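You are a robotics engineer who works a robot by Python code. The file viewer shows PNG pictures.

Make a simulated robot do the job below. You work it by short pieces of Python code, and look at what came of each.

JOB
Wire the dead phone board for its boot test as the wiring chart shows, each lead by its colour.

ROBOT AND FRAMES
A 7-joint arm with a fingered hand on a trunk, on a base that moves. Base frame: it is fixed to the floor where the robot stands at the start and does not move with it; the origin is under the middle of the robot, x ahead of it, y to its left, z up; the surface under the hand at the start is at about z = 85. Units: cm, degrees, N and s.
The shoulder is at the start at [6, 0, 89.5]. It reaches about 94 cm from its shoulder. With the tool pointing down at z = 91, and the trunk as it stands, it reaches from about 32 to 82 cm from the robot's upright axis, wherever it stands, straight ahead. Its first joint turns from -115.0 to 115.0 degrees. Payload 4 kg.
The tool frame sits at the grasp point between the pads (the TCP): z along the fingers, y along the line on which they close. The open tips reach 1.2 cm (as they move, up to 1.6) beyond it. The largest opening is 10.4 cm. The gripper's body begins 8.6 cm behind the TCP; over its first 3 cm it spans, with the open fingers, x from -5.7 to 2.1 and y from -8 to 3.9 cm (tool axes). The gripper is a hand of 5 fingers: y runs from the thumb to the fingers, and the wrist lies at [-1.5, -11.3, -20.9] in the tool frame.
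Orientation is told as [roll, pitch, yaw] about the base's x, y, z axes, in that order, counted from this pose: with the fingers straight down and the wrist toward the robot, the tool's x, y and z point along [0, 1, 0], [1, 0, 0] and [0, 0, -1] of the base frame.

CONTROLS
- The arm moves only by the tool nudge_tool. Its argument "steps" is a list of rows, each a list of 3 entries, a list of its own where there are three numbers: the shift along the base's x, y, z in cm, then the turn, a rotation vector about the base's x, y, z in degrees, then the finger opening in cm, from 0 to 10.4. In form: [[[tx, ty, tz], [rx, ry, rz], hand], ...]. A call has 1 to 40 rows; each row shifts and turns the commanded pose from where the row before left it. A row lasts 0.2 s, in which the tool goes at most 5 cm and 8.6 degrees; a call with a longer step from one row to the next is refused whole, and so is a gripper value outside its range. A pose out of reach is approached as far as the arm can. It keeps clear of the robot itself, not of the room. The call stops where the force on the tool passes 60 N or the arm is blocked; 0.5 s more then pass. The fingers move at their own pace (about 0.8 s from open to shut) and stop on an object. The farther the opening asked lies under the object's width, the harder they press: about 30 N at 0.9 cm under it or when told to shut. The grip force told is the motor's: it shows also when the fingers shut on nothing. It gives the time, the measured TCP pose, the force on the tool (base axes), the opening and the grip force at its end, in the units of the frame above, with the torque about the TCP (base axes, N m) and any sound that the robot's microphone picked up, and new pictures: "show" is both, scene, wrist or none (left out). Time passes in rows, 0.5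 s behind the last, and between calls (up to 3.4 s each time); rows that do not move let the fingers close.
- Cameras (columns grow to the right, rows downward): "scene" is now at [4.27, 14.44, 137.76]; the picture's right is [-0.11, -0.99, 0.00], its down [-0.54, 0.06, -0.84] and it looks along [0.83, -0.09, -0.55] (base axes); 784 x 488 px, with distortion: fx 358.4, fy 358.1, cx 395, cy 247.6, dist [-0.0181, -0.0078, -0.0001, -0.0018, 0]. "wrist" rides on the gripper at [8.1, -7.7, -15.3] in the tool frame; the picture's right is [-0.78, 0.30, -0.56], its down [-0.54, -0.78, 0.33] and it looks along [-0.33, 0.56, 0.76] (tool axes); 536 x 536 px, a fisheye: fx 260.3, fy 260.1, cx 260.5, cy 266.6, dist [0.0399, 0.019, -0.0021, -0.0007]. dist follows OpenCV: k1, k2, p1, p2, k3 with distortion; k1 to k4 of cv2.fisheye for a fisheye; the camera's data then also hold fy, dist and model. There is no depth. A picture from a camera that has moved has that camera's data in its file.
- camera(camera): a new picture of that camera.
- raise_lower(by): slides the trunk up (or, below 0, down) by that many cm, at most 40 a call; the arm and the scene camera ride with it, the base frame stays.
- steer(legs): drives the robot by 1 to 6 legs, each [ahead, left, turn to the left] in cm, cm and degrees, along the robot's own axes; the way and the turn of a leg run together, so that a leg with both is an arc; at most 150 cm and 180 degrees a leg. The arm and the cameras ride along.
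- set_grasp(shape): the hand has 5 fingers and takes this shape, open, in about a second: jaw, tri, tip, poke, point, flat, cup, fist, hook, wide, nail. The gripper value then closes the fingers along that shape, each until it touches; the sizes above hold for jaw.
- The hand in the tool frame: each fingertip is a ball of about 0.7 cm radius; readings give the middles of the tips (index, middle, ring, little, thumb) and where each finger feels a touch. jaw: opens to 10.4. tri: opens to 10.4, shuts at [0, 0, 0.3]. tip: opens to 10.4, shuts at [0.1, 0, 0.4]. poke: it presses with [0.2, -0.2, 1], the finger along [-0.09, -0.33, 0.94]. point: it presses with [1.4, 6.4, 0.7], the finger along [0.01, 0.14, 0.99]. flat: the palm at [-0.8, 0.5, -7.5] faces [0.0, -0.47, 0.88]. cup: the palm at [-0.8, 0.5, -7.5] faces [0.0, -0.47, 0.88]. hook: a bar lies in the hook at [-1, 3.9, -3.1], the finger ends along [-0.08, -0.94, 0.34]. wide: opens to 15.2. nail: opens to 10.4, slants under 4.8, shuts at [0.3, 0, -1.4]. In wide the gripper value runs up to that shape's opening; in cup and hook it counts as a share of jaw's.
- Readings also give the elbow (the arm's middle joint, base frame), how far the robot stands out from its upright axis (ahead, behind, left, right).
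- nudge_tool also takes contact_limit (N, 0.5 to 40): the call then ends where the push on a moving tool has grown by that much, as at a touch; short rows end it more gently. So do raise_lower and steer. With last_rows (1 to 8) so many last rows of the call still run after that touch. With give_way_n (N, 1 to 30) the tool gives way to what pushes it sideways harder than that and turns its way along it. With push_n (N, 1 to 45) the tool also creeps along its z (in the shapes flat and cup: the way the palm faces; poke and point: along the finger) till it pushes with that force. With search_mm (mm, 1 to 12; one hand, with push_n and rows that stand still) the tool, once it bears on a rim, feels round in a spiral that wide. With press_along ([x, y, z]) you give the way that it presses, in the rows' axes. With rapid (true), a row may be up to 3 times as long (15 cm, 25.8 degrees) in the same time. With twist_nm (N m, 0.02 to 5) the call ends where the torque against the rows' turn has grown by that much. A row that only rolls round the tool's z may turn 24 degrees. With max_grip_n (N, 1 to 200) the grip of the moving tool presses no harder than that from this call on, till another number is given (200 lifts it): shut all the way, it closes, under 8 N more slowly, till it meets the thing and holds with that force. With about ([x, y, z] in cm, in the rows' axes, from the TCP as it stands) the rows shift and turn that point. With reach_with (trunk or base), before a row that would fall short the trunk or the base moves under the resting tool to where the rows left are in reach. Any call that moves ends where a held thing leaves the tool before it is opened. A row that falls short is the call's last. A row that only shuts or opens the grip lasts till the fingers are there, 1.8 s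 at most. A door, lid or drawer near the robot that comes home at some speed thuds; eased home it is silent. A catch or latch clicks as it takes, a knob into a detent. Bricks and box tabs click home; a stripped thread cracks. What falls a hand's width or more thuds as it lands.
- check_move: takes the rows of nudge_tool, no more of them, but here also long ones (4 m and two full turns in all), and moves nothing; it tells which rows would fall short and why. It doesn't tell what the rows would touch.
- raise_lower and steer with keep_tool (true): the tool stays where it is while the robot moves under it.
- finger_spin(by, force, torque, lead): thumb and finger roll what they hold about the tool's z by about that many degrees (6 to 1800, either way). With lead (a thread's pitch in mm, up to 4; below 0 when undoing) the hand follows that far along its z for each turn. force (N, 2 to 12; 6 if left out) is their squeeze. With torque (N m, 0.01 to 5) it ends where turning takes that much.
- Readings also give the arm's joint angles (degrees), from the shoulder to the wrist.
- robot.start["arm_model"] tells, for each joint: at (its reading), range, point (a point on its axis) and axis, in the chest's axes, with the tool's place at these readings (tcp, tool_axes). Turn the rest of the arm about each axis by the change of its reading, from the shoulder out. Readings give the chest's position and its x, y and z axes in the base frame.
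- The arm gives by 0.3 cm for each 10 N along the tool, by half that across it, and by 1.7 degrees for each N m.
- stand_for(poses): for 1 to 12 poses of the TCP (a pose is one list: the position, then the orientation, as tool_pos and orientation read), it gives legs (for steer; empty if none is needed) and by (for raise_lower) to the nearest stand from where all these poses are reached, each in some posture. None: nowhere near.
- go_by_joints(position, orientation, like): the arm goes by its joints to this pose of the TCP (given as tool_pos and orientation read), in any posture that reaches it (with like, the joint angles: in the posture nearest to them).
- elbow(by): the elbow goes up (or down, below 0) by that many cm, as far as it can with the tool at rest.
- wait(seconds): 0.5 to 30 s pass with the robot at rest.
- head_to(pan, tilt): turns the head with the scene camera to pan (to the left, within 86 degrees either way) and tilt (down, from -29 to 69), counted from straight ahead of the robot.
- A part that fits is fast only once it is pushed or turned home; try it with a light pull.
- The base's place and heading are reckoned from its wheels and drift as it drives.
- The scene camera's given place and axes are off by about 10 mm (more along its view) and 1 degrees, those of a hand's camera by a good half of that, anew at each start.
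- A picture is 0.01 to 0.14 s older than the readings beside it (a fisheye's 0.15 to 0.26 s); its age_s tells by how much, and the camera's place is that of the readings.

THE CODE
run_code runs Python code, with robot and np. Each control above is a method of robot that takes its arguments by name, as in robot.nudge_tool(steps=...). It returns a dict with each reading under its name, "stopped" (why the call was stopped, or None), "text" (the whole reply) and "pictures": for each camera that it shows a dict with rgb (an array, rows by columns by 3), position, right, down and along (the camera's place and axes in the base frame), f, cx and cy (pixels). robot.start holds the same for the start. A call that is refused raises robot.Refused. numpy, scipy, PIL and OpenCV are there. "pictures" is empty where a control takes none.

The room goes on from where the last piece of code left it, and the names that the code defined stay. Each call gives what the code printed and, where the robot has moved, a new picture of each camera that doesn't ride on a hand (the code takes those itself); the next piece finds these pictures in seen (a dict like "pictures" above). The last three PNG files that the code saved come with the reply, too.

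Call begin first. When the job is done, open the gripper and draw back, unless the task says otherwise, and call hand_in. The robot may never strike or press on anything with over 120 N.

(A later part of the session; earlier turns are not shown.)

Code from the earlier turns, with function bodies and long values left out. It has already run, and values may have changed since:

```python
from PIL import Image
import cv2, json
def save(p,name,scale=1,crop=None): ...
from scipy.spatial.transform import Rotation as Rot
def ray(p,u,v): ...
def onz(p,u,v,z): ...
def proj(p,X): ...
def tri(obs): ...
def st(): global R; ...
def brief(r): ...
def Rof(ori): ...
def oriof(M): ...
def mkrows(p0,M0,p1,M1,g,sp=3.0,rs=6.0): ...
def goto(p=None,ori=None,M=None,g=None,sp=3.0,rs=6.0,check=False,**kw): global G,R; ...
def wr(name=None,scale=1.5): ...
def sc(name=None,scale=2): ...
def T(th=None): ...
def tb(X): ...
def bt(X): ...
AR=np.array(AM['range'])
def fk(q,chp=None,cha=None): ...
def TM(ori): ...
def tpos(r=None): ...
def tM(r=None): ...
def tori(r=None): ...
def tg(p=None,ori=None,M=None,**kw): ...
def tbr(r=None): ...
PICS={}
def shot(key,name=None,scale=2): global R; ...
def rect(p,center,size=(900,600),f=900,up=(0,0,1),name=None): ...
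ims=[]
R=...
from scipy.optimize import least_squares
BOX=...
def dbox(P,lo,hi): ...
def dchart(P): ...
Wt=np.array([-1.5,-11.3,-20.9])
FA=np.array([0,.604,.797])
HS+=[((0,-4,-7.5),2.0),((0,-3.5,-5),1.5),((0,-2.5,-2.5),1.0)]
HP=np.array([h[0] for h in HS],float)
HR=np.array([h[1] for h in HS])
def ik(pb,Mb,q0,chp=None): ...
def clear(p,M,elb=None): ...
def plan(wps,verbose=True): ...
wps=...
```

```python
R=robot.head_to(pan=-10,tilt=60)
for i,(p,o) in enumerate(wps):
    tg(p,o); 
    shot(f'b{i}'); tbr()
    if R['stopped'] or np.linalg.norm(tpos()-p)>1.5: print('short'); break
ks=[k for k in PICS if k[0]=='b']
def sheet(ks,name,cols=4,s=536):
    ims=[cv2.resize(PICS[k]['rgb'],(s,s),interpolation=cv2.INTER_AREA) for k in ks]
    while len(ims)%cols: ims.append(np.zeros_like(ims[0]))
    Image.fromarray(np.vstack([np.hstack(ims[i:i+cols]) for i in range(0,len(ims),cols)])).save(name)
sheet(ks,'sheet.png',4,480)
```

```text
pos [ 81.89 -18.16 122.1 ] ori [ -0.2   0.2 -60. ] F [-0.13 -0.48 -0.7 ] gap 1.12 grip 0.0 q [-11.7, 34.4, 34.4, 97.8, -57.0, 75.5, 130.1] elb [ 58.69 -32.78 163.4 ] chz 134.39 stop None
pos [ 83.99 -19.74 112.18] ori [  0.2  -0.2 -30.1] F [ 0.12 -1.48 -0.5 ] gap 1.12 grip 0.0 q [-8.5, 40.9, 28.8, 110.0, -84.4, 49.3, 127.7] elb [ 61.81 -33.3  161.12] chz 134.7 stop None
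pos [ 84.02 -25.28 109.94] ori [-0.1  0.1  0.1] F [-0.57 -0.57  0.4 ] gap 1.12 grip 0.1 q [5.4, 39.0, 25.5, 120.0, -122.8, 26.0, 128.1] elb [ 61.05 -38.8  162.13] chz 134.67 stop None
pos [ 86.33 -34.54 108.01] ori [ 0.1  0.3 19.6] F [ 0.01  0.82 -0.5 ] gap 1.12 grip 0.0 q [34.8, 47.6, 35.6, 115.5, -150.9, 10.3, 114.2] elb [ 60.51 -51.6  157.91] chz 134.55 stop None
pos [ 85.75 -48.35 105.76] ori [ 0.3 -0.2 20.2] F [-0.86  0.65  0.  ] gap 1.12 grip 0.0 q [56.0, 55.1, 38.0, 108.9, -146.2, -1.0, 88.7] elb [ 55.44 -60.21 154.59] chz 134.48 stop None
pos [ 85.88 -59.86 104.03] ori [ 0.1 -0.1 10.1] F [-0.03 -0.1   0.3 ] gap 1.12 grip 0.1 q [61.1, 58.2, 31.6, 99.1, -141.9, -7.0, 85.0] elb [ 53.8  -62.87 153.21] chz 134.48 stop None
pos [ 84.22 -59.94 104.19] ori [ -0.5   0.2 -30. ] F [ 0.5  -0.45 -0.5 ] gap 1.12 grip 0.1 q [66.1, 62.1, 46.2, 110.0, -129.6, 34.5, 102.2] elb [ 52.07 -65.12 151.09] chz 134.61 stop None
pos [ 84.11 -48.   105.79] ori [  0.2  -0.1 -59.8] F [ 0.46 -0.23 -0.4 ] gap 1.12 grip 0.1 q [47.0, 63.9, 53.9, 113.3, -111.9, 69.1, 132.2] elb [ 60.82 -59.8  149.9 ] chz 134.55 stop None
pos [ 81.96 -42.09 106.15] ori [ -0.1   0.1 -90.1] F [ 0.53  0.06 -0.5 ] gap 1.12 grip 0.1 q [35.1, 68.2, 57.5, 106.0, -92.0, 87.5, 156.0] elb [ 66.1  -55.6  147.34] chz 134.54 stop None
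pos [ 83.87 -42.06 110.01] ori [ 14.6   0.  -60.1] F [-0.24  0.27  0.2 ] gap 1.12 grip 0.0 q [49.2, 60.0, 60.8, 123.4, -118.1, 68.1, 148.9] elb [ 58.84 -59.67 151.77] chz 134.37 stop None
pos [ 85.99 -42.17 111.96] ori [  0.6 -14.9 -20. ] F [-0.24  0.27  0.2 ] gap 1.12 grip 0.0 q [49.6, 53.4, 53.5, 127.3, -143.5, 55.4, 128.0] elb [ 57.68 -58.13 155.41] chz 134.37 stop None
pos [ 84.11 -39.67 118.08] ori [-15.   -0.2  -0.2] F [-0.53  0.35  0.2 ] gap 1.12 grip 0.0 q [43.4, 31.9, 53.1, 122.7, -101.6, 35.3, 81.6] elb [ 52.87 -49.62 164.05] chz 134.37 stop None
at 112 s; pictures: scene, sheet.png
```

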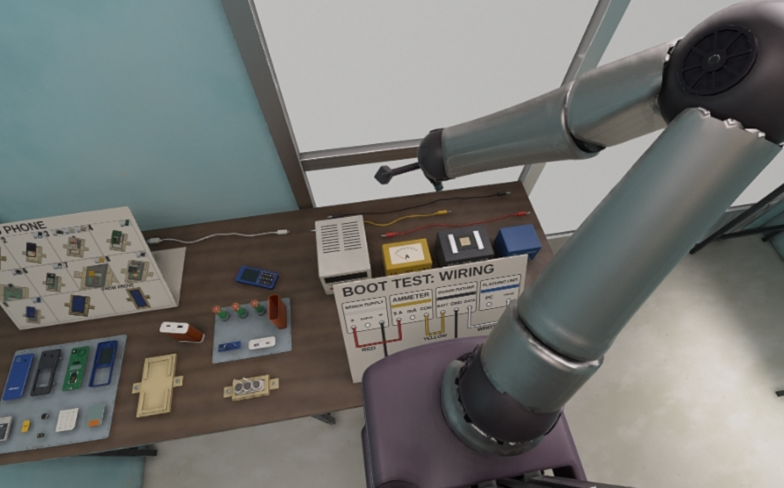

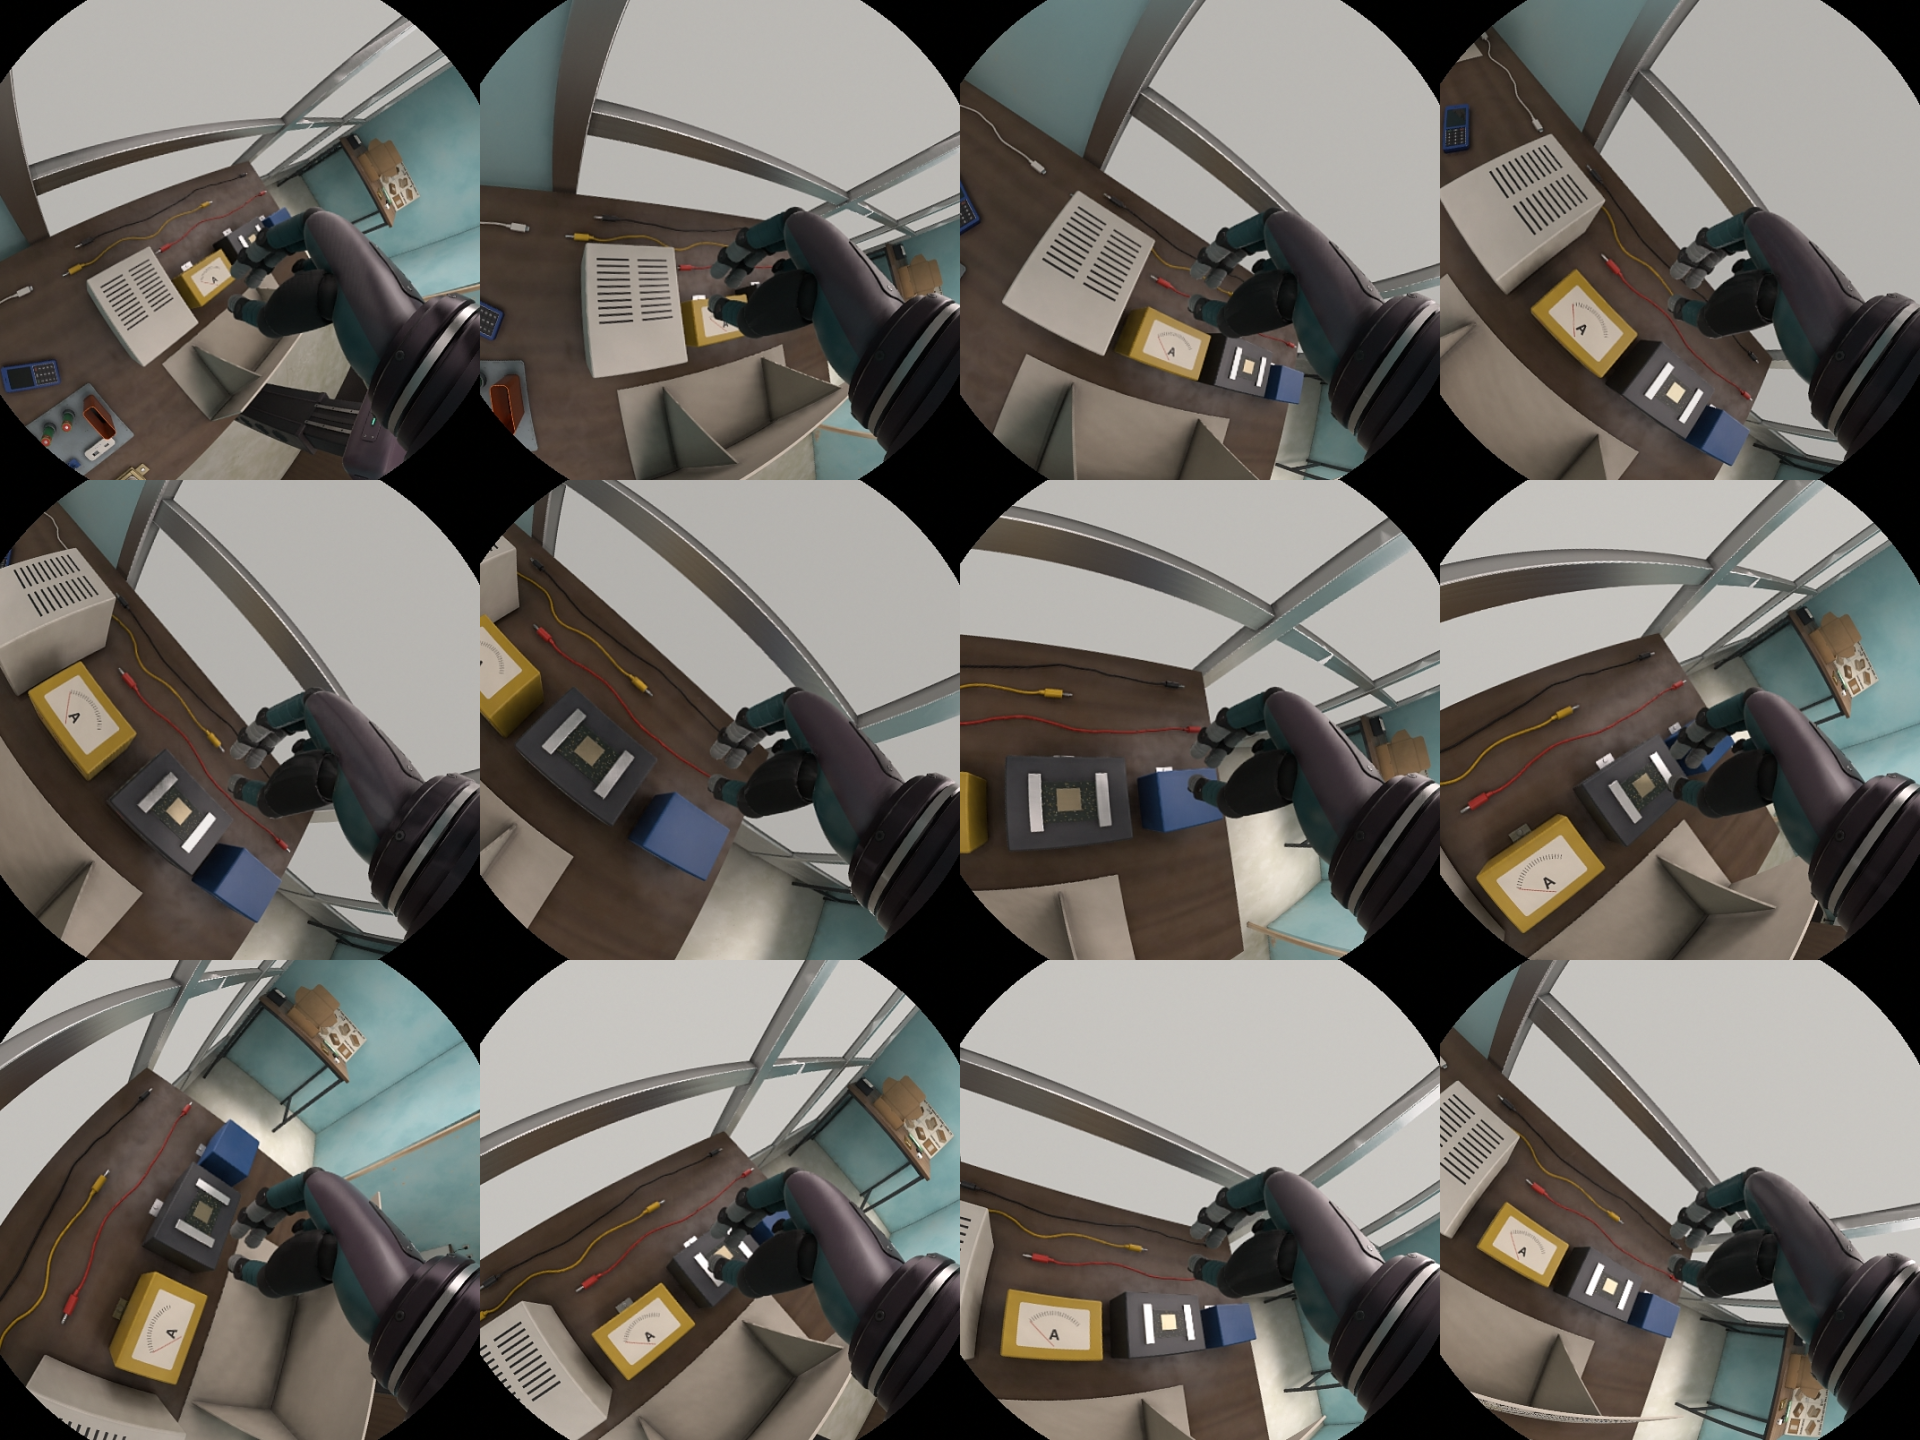

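```python
def ortho(p,z,u0,u1,v0,v1,res=0.05):
    us=np.arange(u1,u0,-res); vs=np.arange(v1,v0,-res); V,U=np.meshgrid(vs,us)
    P=np.stack([U,V,np.full_like(U,z)],-1).reshape(-1,3)
    uv=proj(p,bt(P)).reshape(len(us),len(vs),2).astype(np.float32)
    return cv2.remap(p['rgb'],uv[...,0],uv[...,1],cv2.INTER_CUBIC)
def grid(im,a0,a1,b0,b1,res,step=1,lab=2):
    # rows: a from a1 down ; cols: b from b1 down
    im=im.copy(); ov=im.copy()
    for a in np.arange(np.ceil(a0/step)*step,a1,step):
        y=int(round((a1-a)/res)); cv2.line(ov,(0,y),(im.shape[1],y),(0,255,255),1)
    for b in np.arange(np.ceil(b0/step)*step,b1,step):
        x=int(round((b1-b)/res)); cv2.line(ov,(x,0),(x,im.shape[0]),(0,255,255),1)
    im=cv2.addWeighted(im,.8,ov,.2,0)
    for a in np.arange(np.ceil(a0/lab)*lab,a1,lab):
        cv2.putText(im,f'{a:g}',(2,int(round((a1-a)/res))+4),0,0.42,(0,255,0),1,cv2.LINE_AA)
    for b in np.arange(np.ceil(b0/lab)*lab,b1,lab):
        cv2.putText(im,f'{b:g}',(int(round((b1-b)/res))-12,12),0,0.42,(0,255,0),1,cv2.LINE_AA)
    return im
def og(p,z,u0,u1,v0,v1,res=0.05,step=2,lab=2): return grid(ortho(p,z,u0,u1,v0,v1,res),u0,u1,v0,v1,res,step,lab)
Image.fromarray(np.vstack([og(PICS[k],92,72,96,-76,-8,0.045) for k in ['b3','b4','b10']])).save('o.png')
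for k in ['b3','b8','b11']:
    p=PICS[k]; Mc=np.stack([p['right'],p['down'],p['along']],1)
    print(p['tM'].T@(p['position']-p['tp']),(p['tM'].T@Mc).round(4).tolist())
```

```text
[  7.95  -7.7  -15.23] [[-0.7753, -0.5368, -0.3328], [0.2982, -0.7756, 0.5562], [-0.5567, 0.332, 0.7614]]
[  8.21  -7.65 -15.13] [[-0.7762, -0.5358, -0.3321], [0.2973, -0.7758, 0.5565], [-0.5559, 0.3333, 0.7616]]
[  8.21  -7.64 -15.19] [[-0.7753, -0.5352, -0.3355], [0.2962, -0.7772, 0.5553], [-0.5578, 0.3311, 0.761]]
at 112 s; pictures: o.png
```

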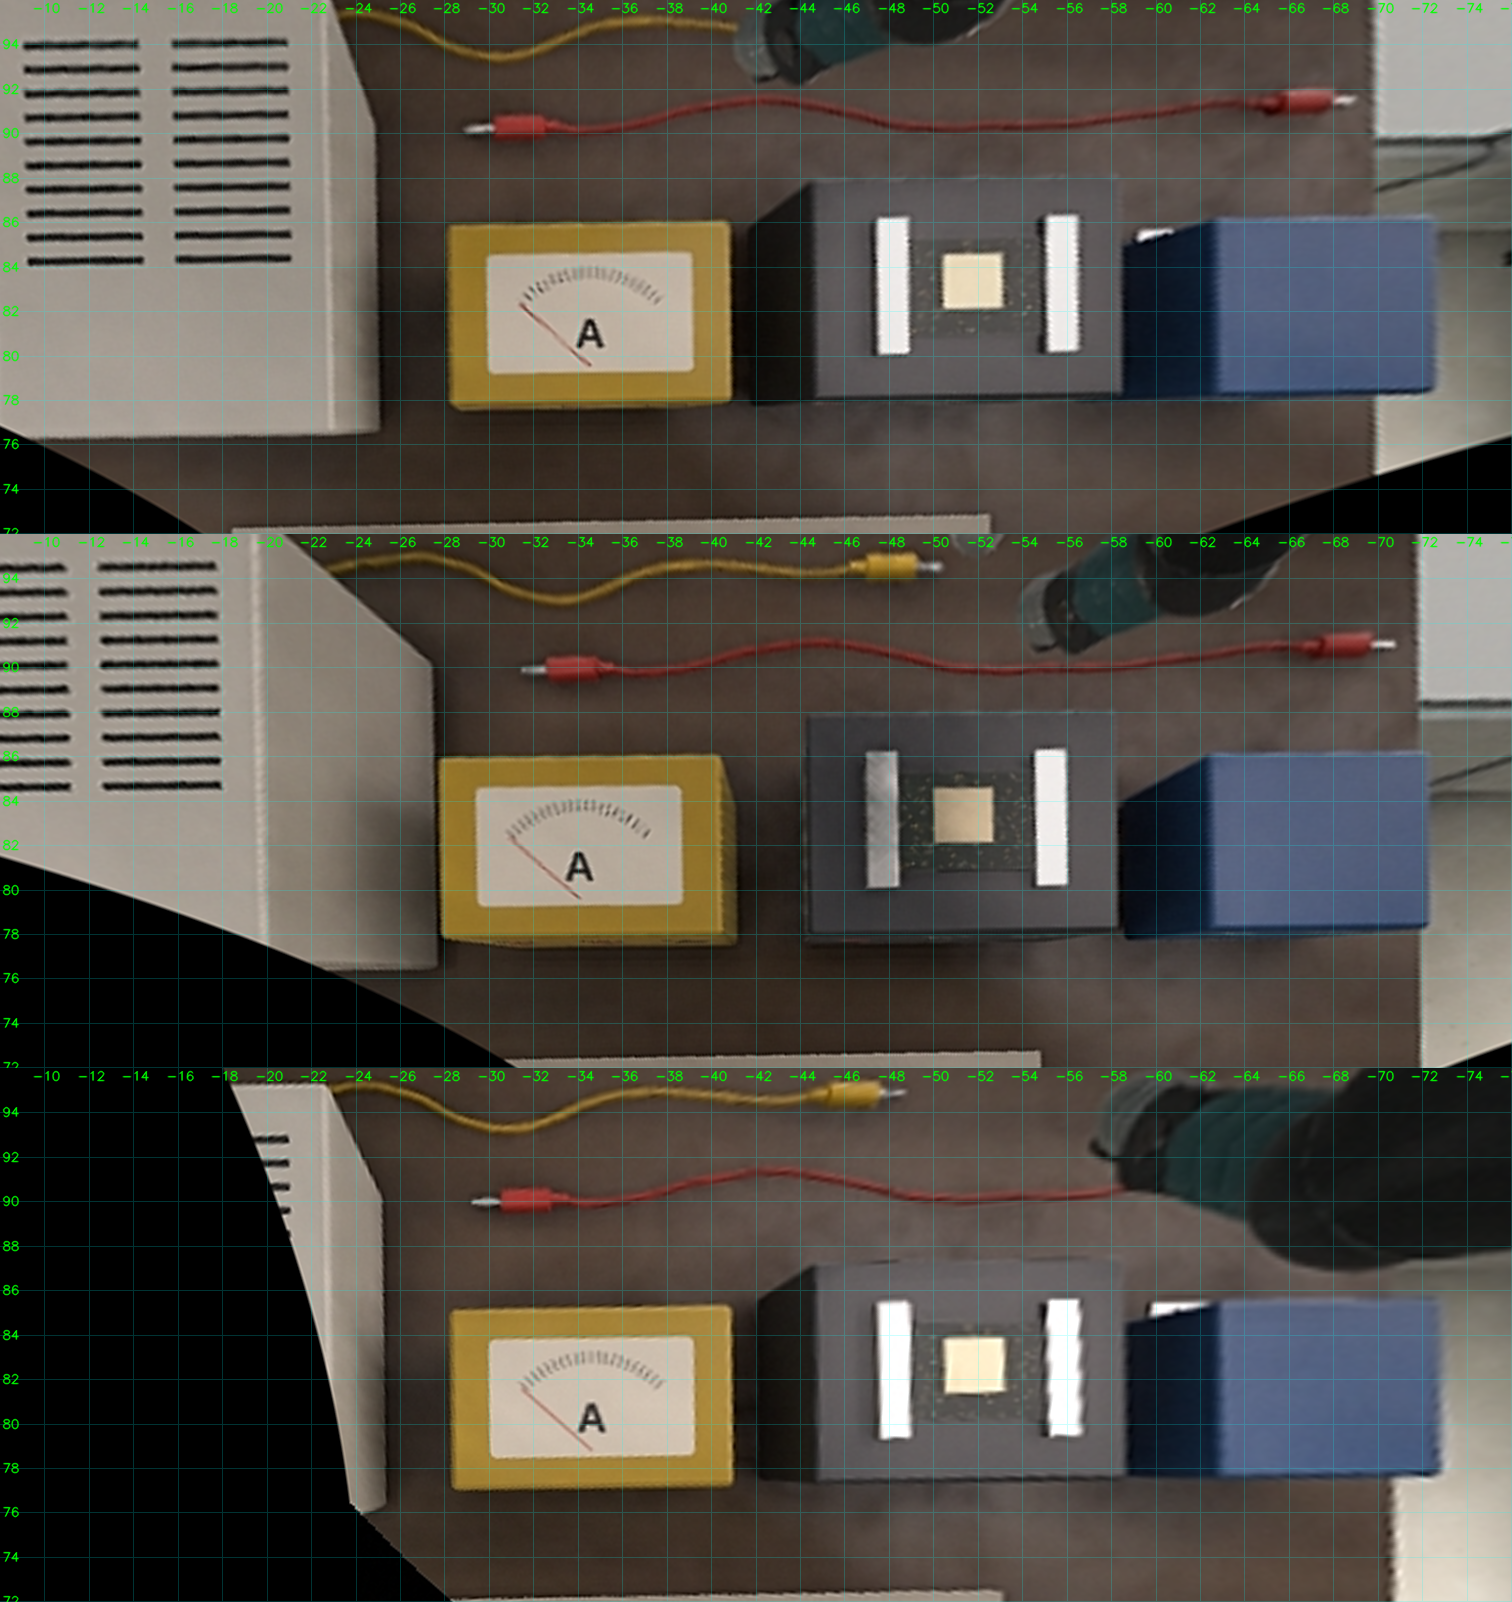

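```python
def camRaw(p): return np.array(p['position']),np.stack([p['right'],p['down'],p['along']],1)
CAL=np.zeros(6)
def cam(p,cal=None,mode=None):
    cal=CAL if cal is None else cal; mode=mode or MODE
    if mode=='cam': o,Mc=camRaw(p)
    else: o=p['tp']+p['tM']@C0; Mc=p['tM']@MC0
    o=o+Mc@cal[:3]; Mc=Mc@Rot.from_rotvec(np.radians(cal[3:6])).as_matrix()
    if 'adj' in p and cal is CAL: o=o+p['adj'][:3]; Mc=Rot.from_rotvec(np.radians(p['adj'][3:])).as_matrix()@Mc
    q=dict(p); q['position']=o; q['right'],q['down'],q['along']=Mc.T; return q
MODE='cam'
rel=np.array([PICS[k]['tM'].T@(PICS[k]['position']-PICS[k]['tp']) for k in PICS]); C0=rel.mean(0); print(C0,rel.std(0))
rr=Rot.from_matrix([PICS[k]['tM'].T@camRaw(PICS[k])[1] for k in PICS]); MC0=rr.mean().as_matrix(); print((rr*rr.mean().inv()).as_rotvec(degrees=True).std(0))
ref=PICS['b3']
def fromortho(p,z0,u,v,z):
    uv=proj(p,bt([u,v,z0])); return tb(onz(p,*uv,z))
FE={}
for n,(u,v,z,h) in {'A':(81,-34.6,92.6,1.6),'d1':(84.6,-30,92.6,1.1),'d2':(84.6,-39.1,92.6,1.1),'d3':(79.3,-30,92.6,1.1),'d4':(79.3,-39.1,92.6,1.1),'chip':(83.3,-51.8,92.8,2.0),
  'v1':(84.3,-21,96.5,1.4),'v2':(84.3,-9.3,96.5,1.4),'v3':(84.3,-15.1,96.5,1.5),'redL':(90.3,-31.4,85.6,2.6),'redR':(91.4,-66.8,85.6,2.6),'cb':(72.7,-52.5,85.3,1.5)}.items():
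    FE[n]=dict(X=fromortho(ref,92,u,v,z),h=h,ref='b3')
FE['yelR']=dict(X=fromortho(PICS['b4'],92,94.5,-48,85.6),h=2.6,ref='b4')
def patch(p,X,h,res=0.05): return ortho(p,X[2],X[0]-h,X[0]+h-1e-6,X[1]-h,X[1]+h-1e-6,res)
def track(keys,search=1.2,thr=0.8):
    obs=[]
    for n,F in FE.items():
        pr=cam(PICS[F['ref']]); X=F['X'].copy()
        if 'uv' in F: X=tb(onz(pr,*F['uv'],X[2]))
        else: F['uv']=proj(pr,bt(X))
        tp=patch(pr,X,F['h']).astype(np.float32)
        for k in keys:
            p=cam(PICS[k]); uv=proj(p,bt(X))
            if np.hypot(uv[0]-260,uv[1]-266)>290 or uv.min()<8 or uv.max()>528: continue
            im=patch(p,X,F['h']+search).astype(np.float32)
            c=cv2.matchTemplate(im,tp,cv2.TM_CCOEFF_NORMED); j,i=np.unravel_index(c.argmax(),c.shape)
            if c[j,i]<thr or min(i,j)==0 or j==c.shape[0]-1 or i==c.shape[1]-1: continue
            dj=(c[j-1,i]-c[j+1,i])/(2*(c[j-1,i]-2*c[j,i]+c[j+1,i])); di=(c[j,i-1]-c[j,i+1])/(2*(c[j,i-1]-2*c[j,i]+c[j,i+1]))
            Y=X+[search-(j+dj)*.05,search-(i+di)*.05,0]
            obs.append((n,k,proj(p,bt(Y)),c[j,i]))
    return obs
def BA(obs,mode,adj=False,sp=0.08,sr=0.08):
    names=sorted({o[0] for o in obs}); keys=sorted({o[1] for o in obs}); nn=len(names)
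    byk={k:([names.index(o[0]) for o in obs if o[1]==k],np.array([o[2] for o in obs if o[1]==k])) for k in keys}
    X0=np.array([FE[n]['X'] for n in names])
    def f(x):
        X=bt(x[6:6+3*nn].reshape(-1,3)); out=[]
        for j,k in enumerate(keys):
            p=cam(PICS[k],x[:6].copy(),mode)
            if adj:
                a=x[6+3*nn+6*j:][:6]; p['position']=p['position']+a[:3]; Rm=Rot.from_rotvec(np.radians(a[3:])).as_matrix()
                for c in('right','down','along'): p[c]=Rm@p[c]
            out.append((proj(p,X[byk[k][0]]).reshape(-1,2)-byk[k][1]).ravel()/0.3)
        out.append(x[:6]/0.8); out.append((x[6:6+3*nn]-X0.ravel())/5)
        if adj: out.append((x[6+3*nn:].reshape(-1,6)/np.r_[[sp]*3,[sr]*3]).ravel())
        return np.concatenate(out)
    x0=np.r_[CAL,X0.ravel(),np.zeros(6*len(keys) if adj else 0)]
    s=least_squares(f,x0,loss='soft_l1',f_scale=2)
    e=np.hypot(*s.fun[:2*len(obs)].reshape(-1,2).T)*.3
    print(mode,adj,'n',len(obs),'median px',np.median(e).round(2),'p90',np.percentile(e,90).round(2),'cal',s.x[:6],'sd',np.sqrt(np.diag(np.linalg.inv(s.jac.T@s.jac)))[:6])
    return s.x[:6],dict(zip(names,s.x[6:6+3*nn].reshape(-1,3))),(dict(zip(keys,s.x[6+3*nn:].reshape(-1,6))) if adj else None)
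keys=list(PICS)
for it in range(3):
    obs=track(keys,1.2 if it==0 else .5)
    BA(obs,'tool'); c,Xs,_=BA(obs,'cam'); CAL=c
    for n in Xs: FE[n]['X']=Xs[n]
for n in Xs: print(n,Xs[n],sum(o[0]==n for o in obs))
c,Xs,ad=BA(obs,'cam',True)
for k in ad: print(k,ad[k])
```

```text
[  8.14  -7.62 -15.19] [0.11 0.04 0.04]
[0.06 0.07 0.1 ]
tool False n 77 median px 0.36 p90 0.88 cal [-0.67 -0.43 -0.54 -0.17 -0.69 -0.08] sd [0.04 0.04 0.05 0.05 0.06 0.05]
cam False n 77 median px 0.39 p90 0.71 cal [-0.61 -0.84 -0.72 -0.26 -0.43 -0.37] sd [0.04 0.05 0.05 0.04 0.06 0.04]
tool False n 119 median px 0.53 p90 0.93 cal [-0.6  -0.68 -0.79 -0.13 -0.49 -0.21] sd [0.03 0.03 0.04 0.03 0.04 0.04]
cam False n 119 median px 0.5 p90 0.86 cal [-0.68 -0.78 -0.8  -0.16 -0.38 -0.35] sd [0.03 0.03 0.03 0.03 0.04 0.03]
tool False n 119 median px 0.54 p90 0.94 cal [-0.6  -0.68 -0.79 -0.13 -0.49 -0.21] sd [0.03 0.03 0.04 0.03 0.04 0.04]
cam False n 119 median px 0.5 p90 0.86 cal [-0.68 -0.78 -0.8  -0.16 -0.38 -0.36] sd [0.03 0.03 0.03 0.03 0.04 0.03]
A [ 80.21 -33.32  93.22] 10
cb [ 71.23 -56.51  85.6 ] 10
chip [ 82.56 -50.15  93.12] 10
d1 [ 83.69 -28.81  93.18] 11
d2 [ 83.72 -37.67  93.26] 11
d3 [ 78.53 -28.84  93.19] 11
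d4 [ 78.6  -37.7   93.25] 10
redL [ 92.37 -30.52  85.89] 11
redR [ 93.92 -73.21  85.84] 6
v1 [ 82.32 -21.2   97.46] 8
v2 [ 82.29 -11.39  97.38] 5
v3 [ 82.31 -16.27  97.44] 6
yelR [ 97.96 -47.86  85.94] 10
cam True n 119 median px 0.08 p90 0.24 cal [-0.66 -0.72 -0.82 -0.1  -0.45 -0.27] sd [0.13 0.09 0.18 0.09 0.09 0.11]
a1 [-0.07 -0.02  0.03  0.    0.02  0.02]
b0 [-0.01 -0.04 -0.06  0.01  0.05 -0.04]
b1 [ 0.04  0.02  0.01  0.01 -0.01 -0.03]
b10 [-0.03 -0.   -0.03  0.02  0.04 -0.01]
b11 [-0.   -0.01  0.02  0.01  0.01  0.01]
b2 [ 0.03 -0.04 -0.05  0.03  0.03 -0.01]
b3 [-0.03  0.08 -0.06  0.04  0.04  0.  ]
b4 [ 0.01  0.01 -0.02 -0.03 -0.06  0.07]
b5 [ 0.03 -0.11  0.06 -0.04 -0.06  0.05]
b6 [ 0.04  0.03  0.04  0.02 -0.03 -0.  ]
b7 [ 0.04  0.13  0.04  0.02 -0.02 -0.03]
b8 [-0.09  0.    0.   -0.02  0.04 -0.02]
b9 [ 0.03 -0.03  0.02 -0.02 -0.01  0.  ]
at 112 s; pictures: none, as the robot has not moved
```

```python
CAL=c
for n in Xs: FE[n]['X']=Xs[n]
for k in ad: PICS[k]['adj']=ad[k]
CT=C0+MC0@CAL[:3]; MCT=MC0@Rot.from_rotvec(np.radians(CAL[3:])).as_matrix(); print(CT,MCT)
Image.fromarray(np.vstack([og(cam(PICS['b4']),93.2,74,90,-76,-22,0.035,1),og(cam(PICS['b2']),97.4,74,96,-40,14,0.035,1)])).save('o.png')
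Image.fromarray(np.vstack([og(cam(PICS['b11']),85.4,60,110,-82,-8,0.05,2,4),og(cam(PICS['a1']),111.3,60,72,-82,-8,0.05,2,2)])).save('o2.png')
save(PICS['b1'],'w1.png',2)
```

```text
[  9.31  -7.72 -15.69] [[-0.78 -0.54 -0.33]
 [ 0.3  -0.78  0.55]
 [-0.55  0.33  0.77]]
at 112 s; pictures: o.png, o2.png, w1.png
```

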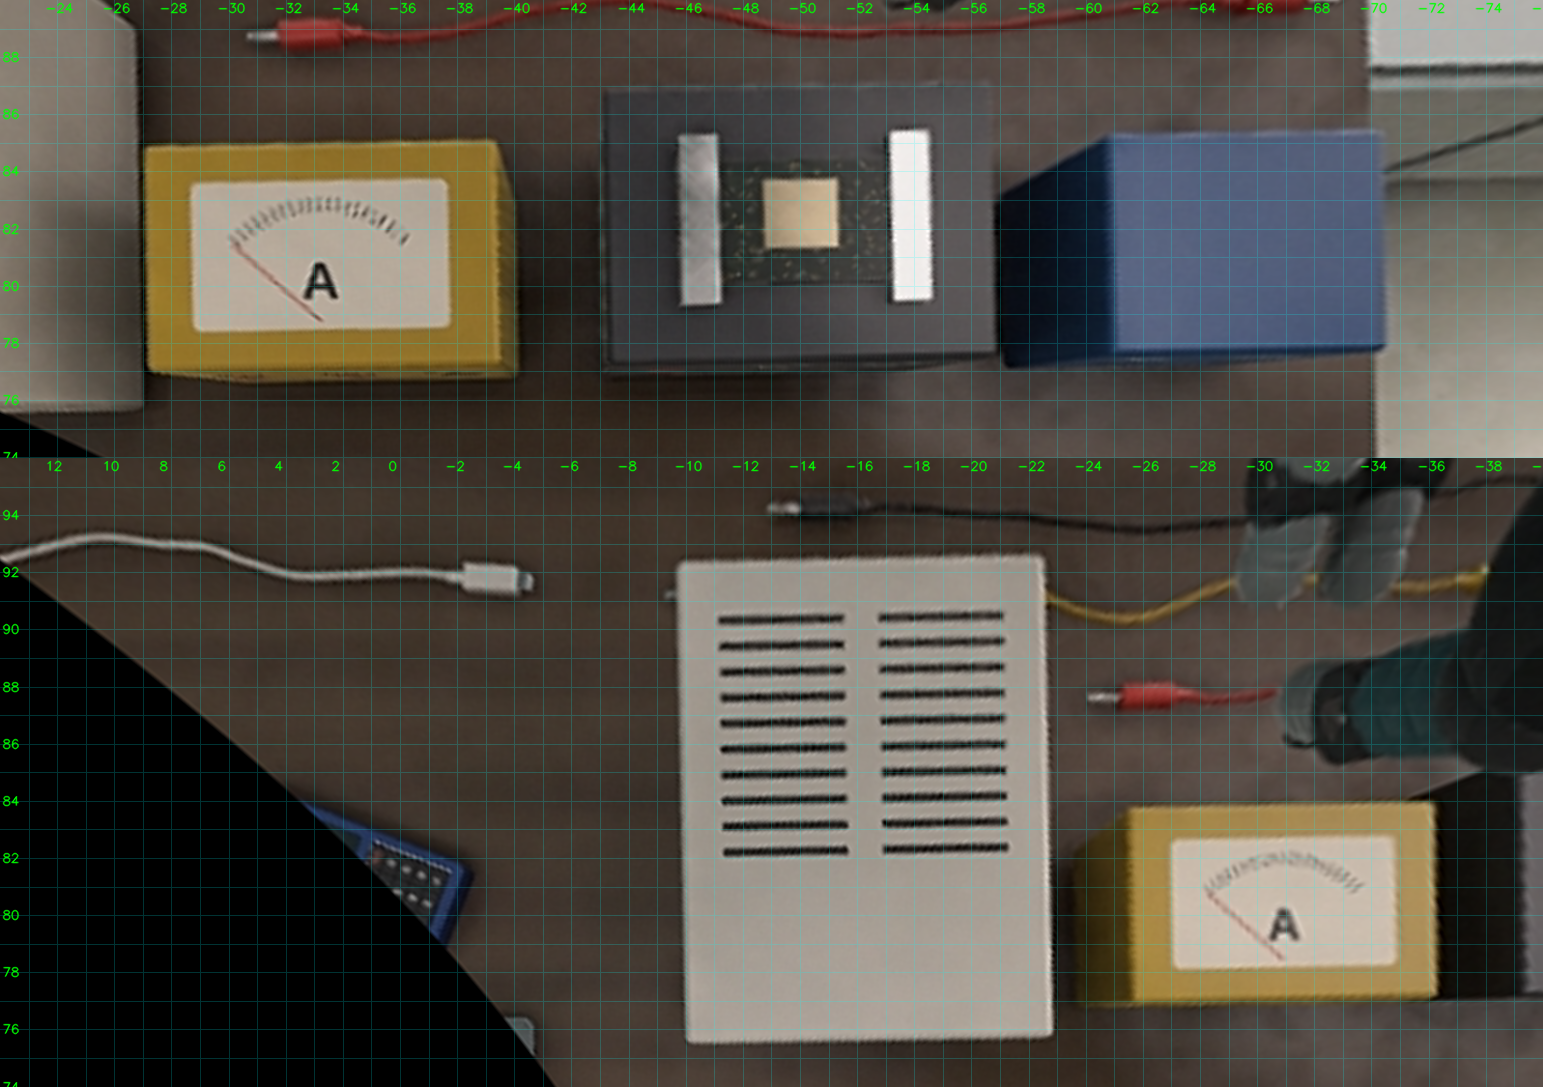

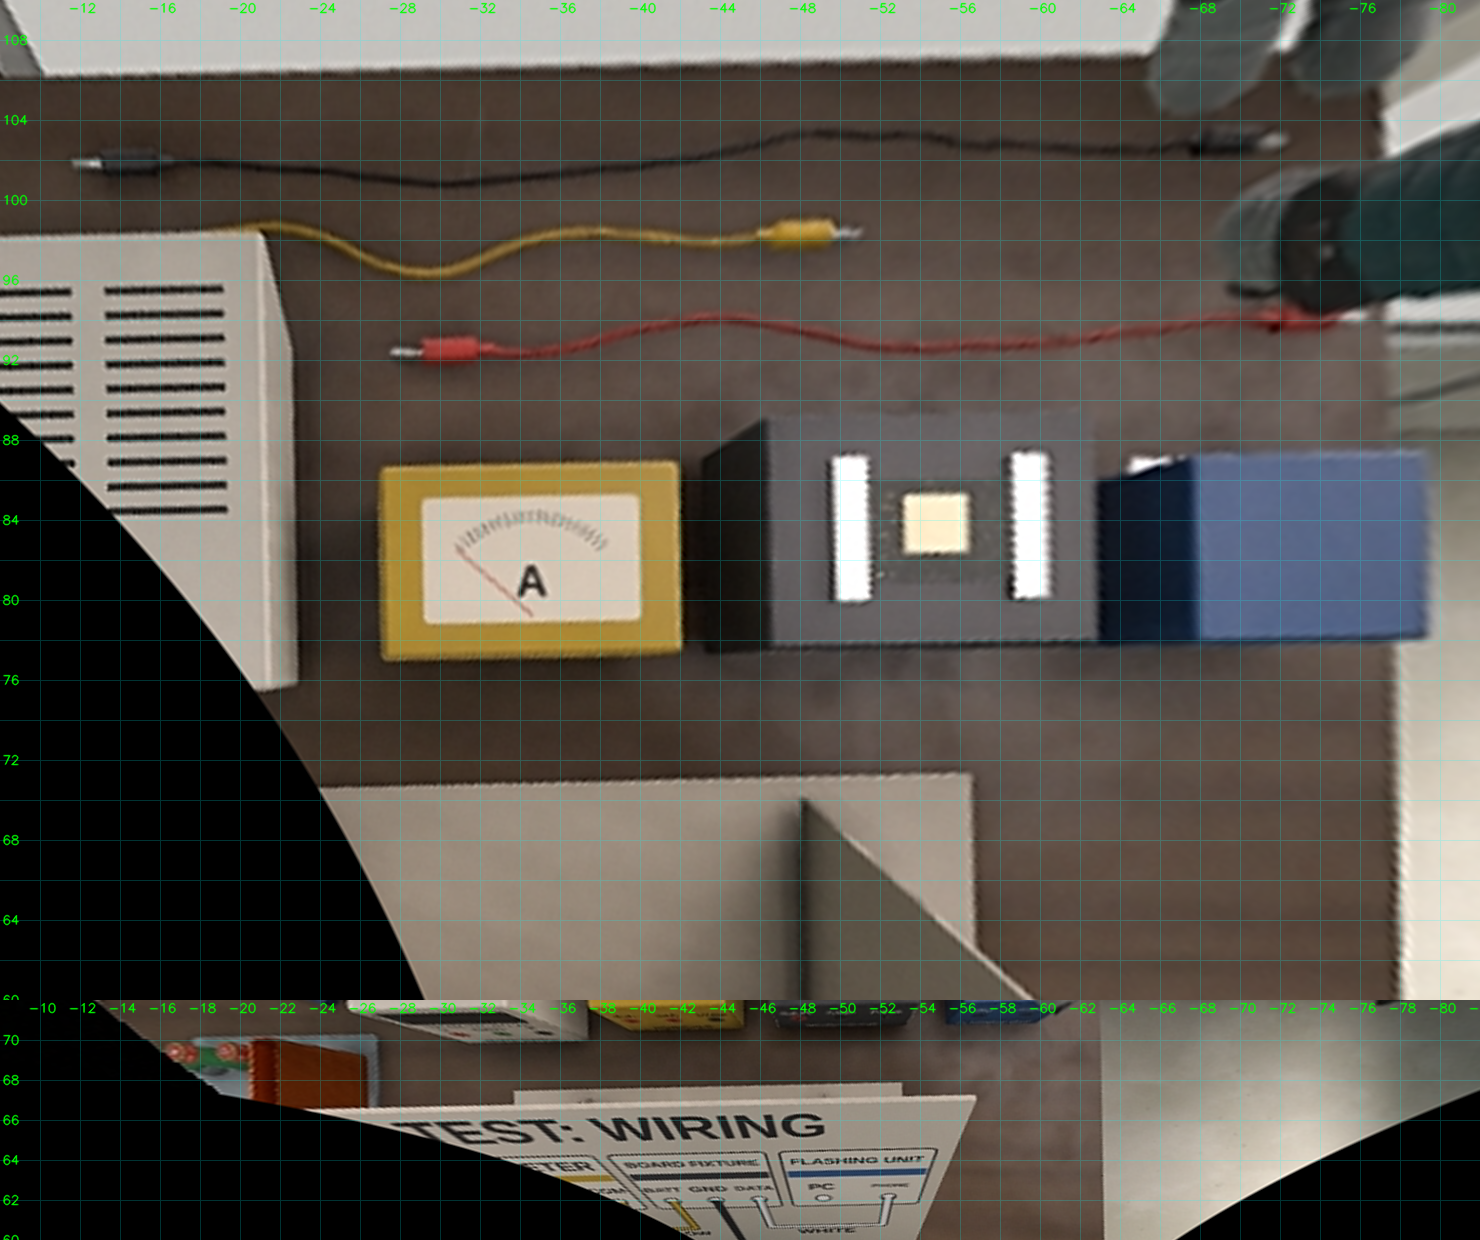

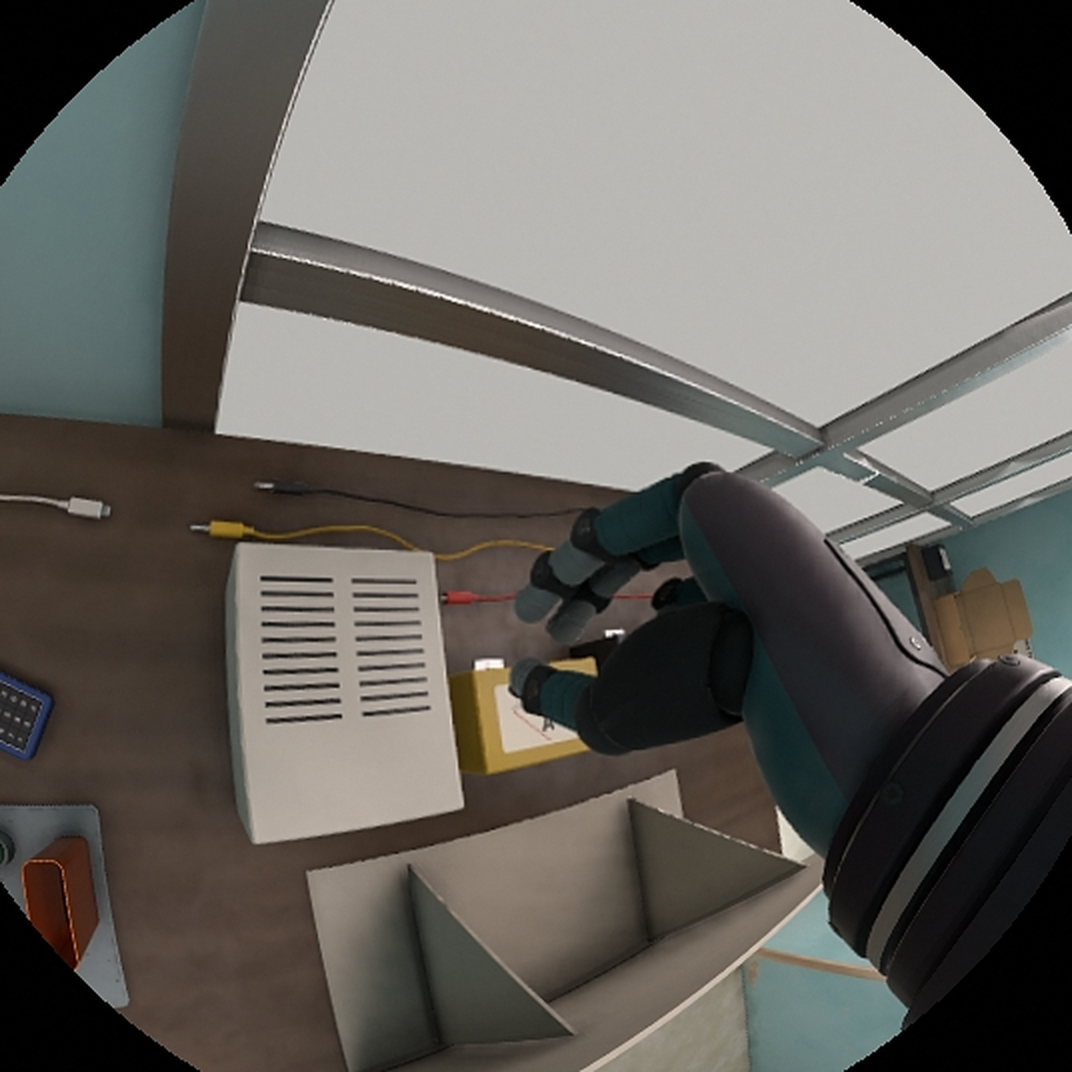

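```python
for n in FE: FE[n]['X']=bt(FE[n]['X'])
TH=16.1
for n in FE: FE[n]['X']=tb(FE[n]['X'])
def ttri(obs): 
    X,e=tri([(cam(PICS[k]),u,v) for k,u,v in obs]); return tb(X),e
s=536/480
print('gusset L apex',ttri([('b1',575/2,1035/2),('b0',(252)*s,(390)*s)]))
print('gusset R apex',ttri([('b1',805/2,866/2),('b7',(1775-1440)*s,(908-480)*s),('b9',(843-480)*s,(1347-960)*s)]))
for n,uv in dict(gL=(410,865),gR=(629,797),baseL=(307,871),baseR=(676,770)).items(): print(n,tb(onz(cam(PICS['b1']),uv[0]/2,uv[1]/2,85.6)))
Image.fromarray(np.vstack([og(cam(PICS['b4']),92.5,74,90,-76,-22,0.035,1),og(cam(PICS['b5']),92.5,74,90,-76,-22,0.035,1),og(cam(PICS['b2']),97.4,73,95,-40,14,0.035,1)])).save('o.png')
print(tb(onz(cam(PICS['a1']),352/2,817/2,111.3)))
print(ttri([('b11',(1660-1440)*s,(1413-960)*s),('a1',352/2,817/2)]))
```

```text
gusset L apex (array([ 70.68, -17.51, 115.7 ]), [0.67, 0.67])
gusset R apex (array([ 63.  , -49.58, 105.47]), [0.06, 0.09, 0.1])
gL [ 68.93 -24.39  85.6 ]
gR [ 69.01 -49.56  85.6 ]
baseL [ 70.14 -16.01  85.6 ]
baseR [ 70.   -57.84  85.6 ]
[ 66.08 -58.13 111.3 ]
(array([ 65.55, -58.68, 107.66]), [1.0, 1.0])
at 112 s; pictures: o.png
```

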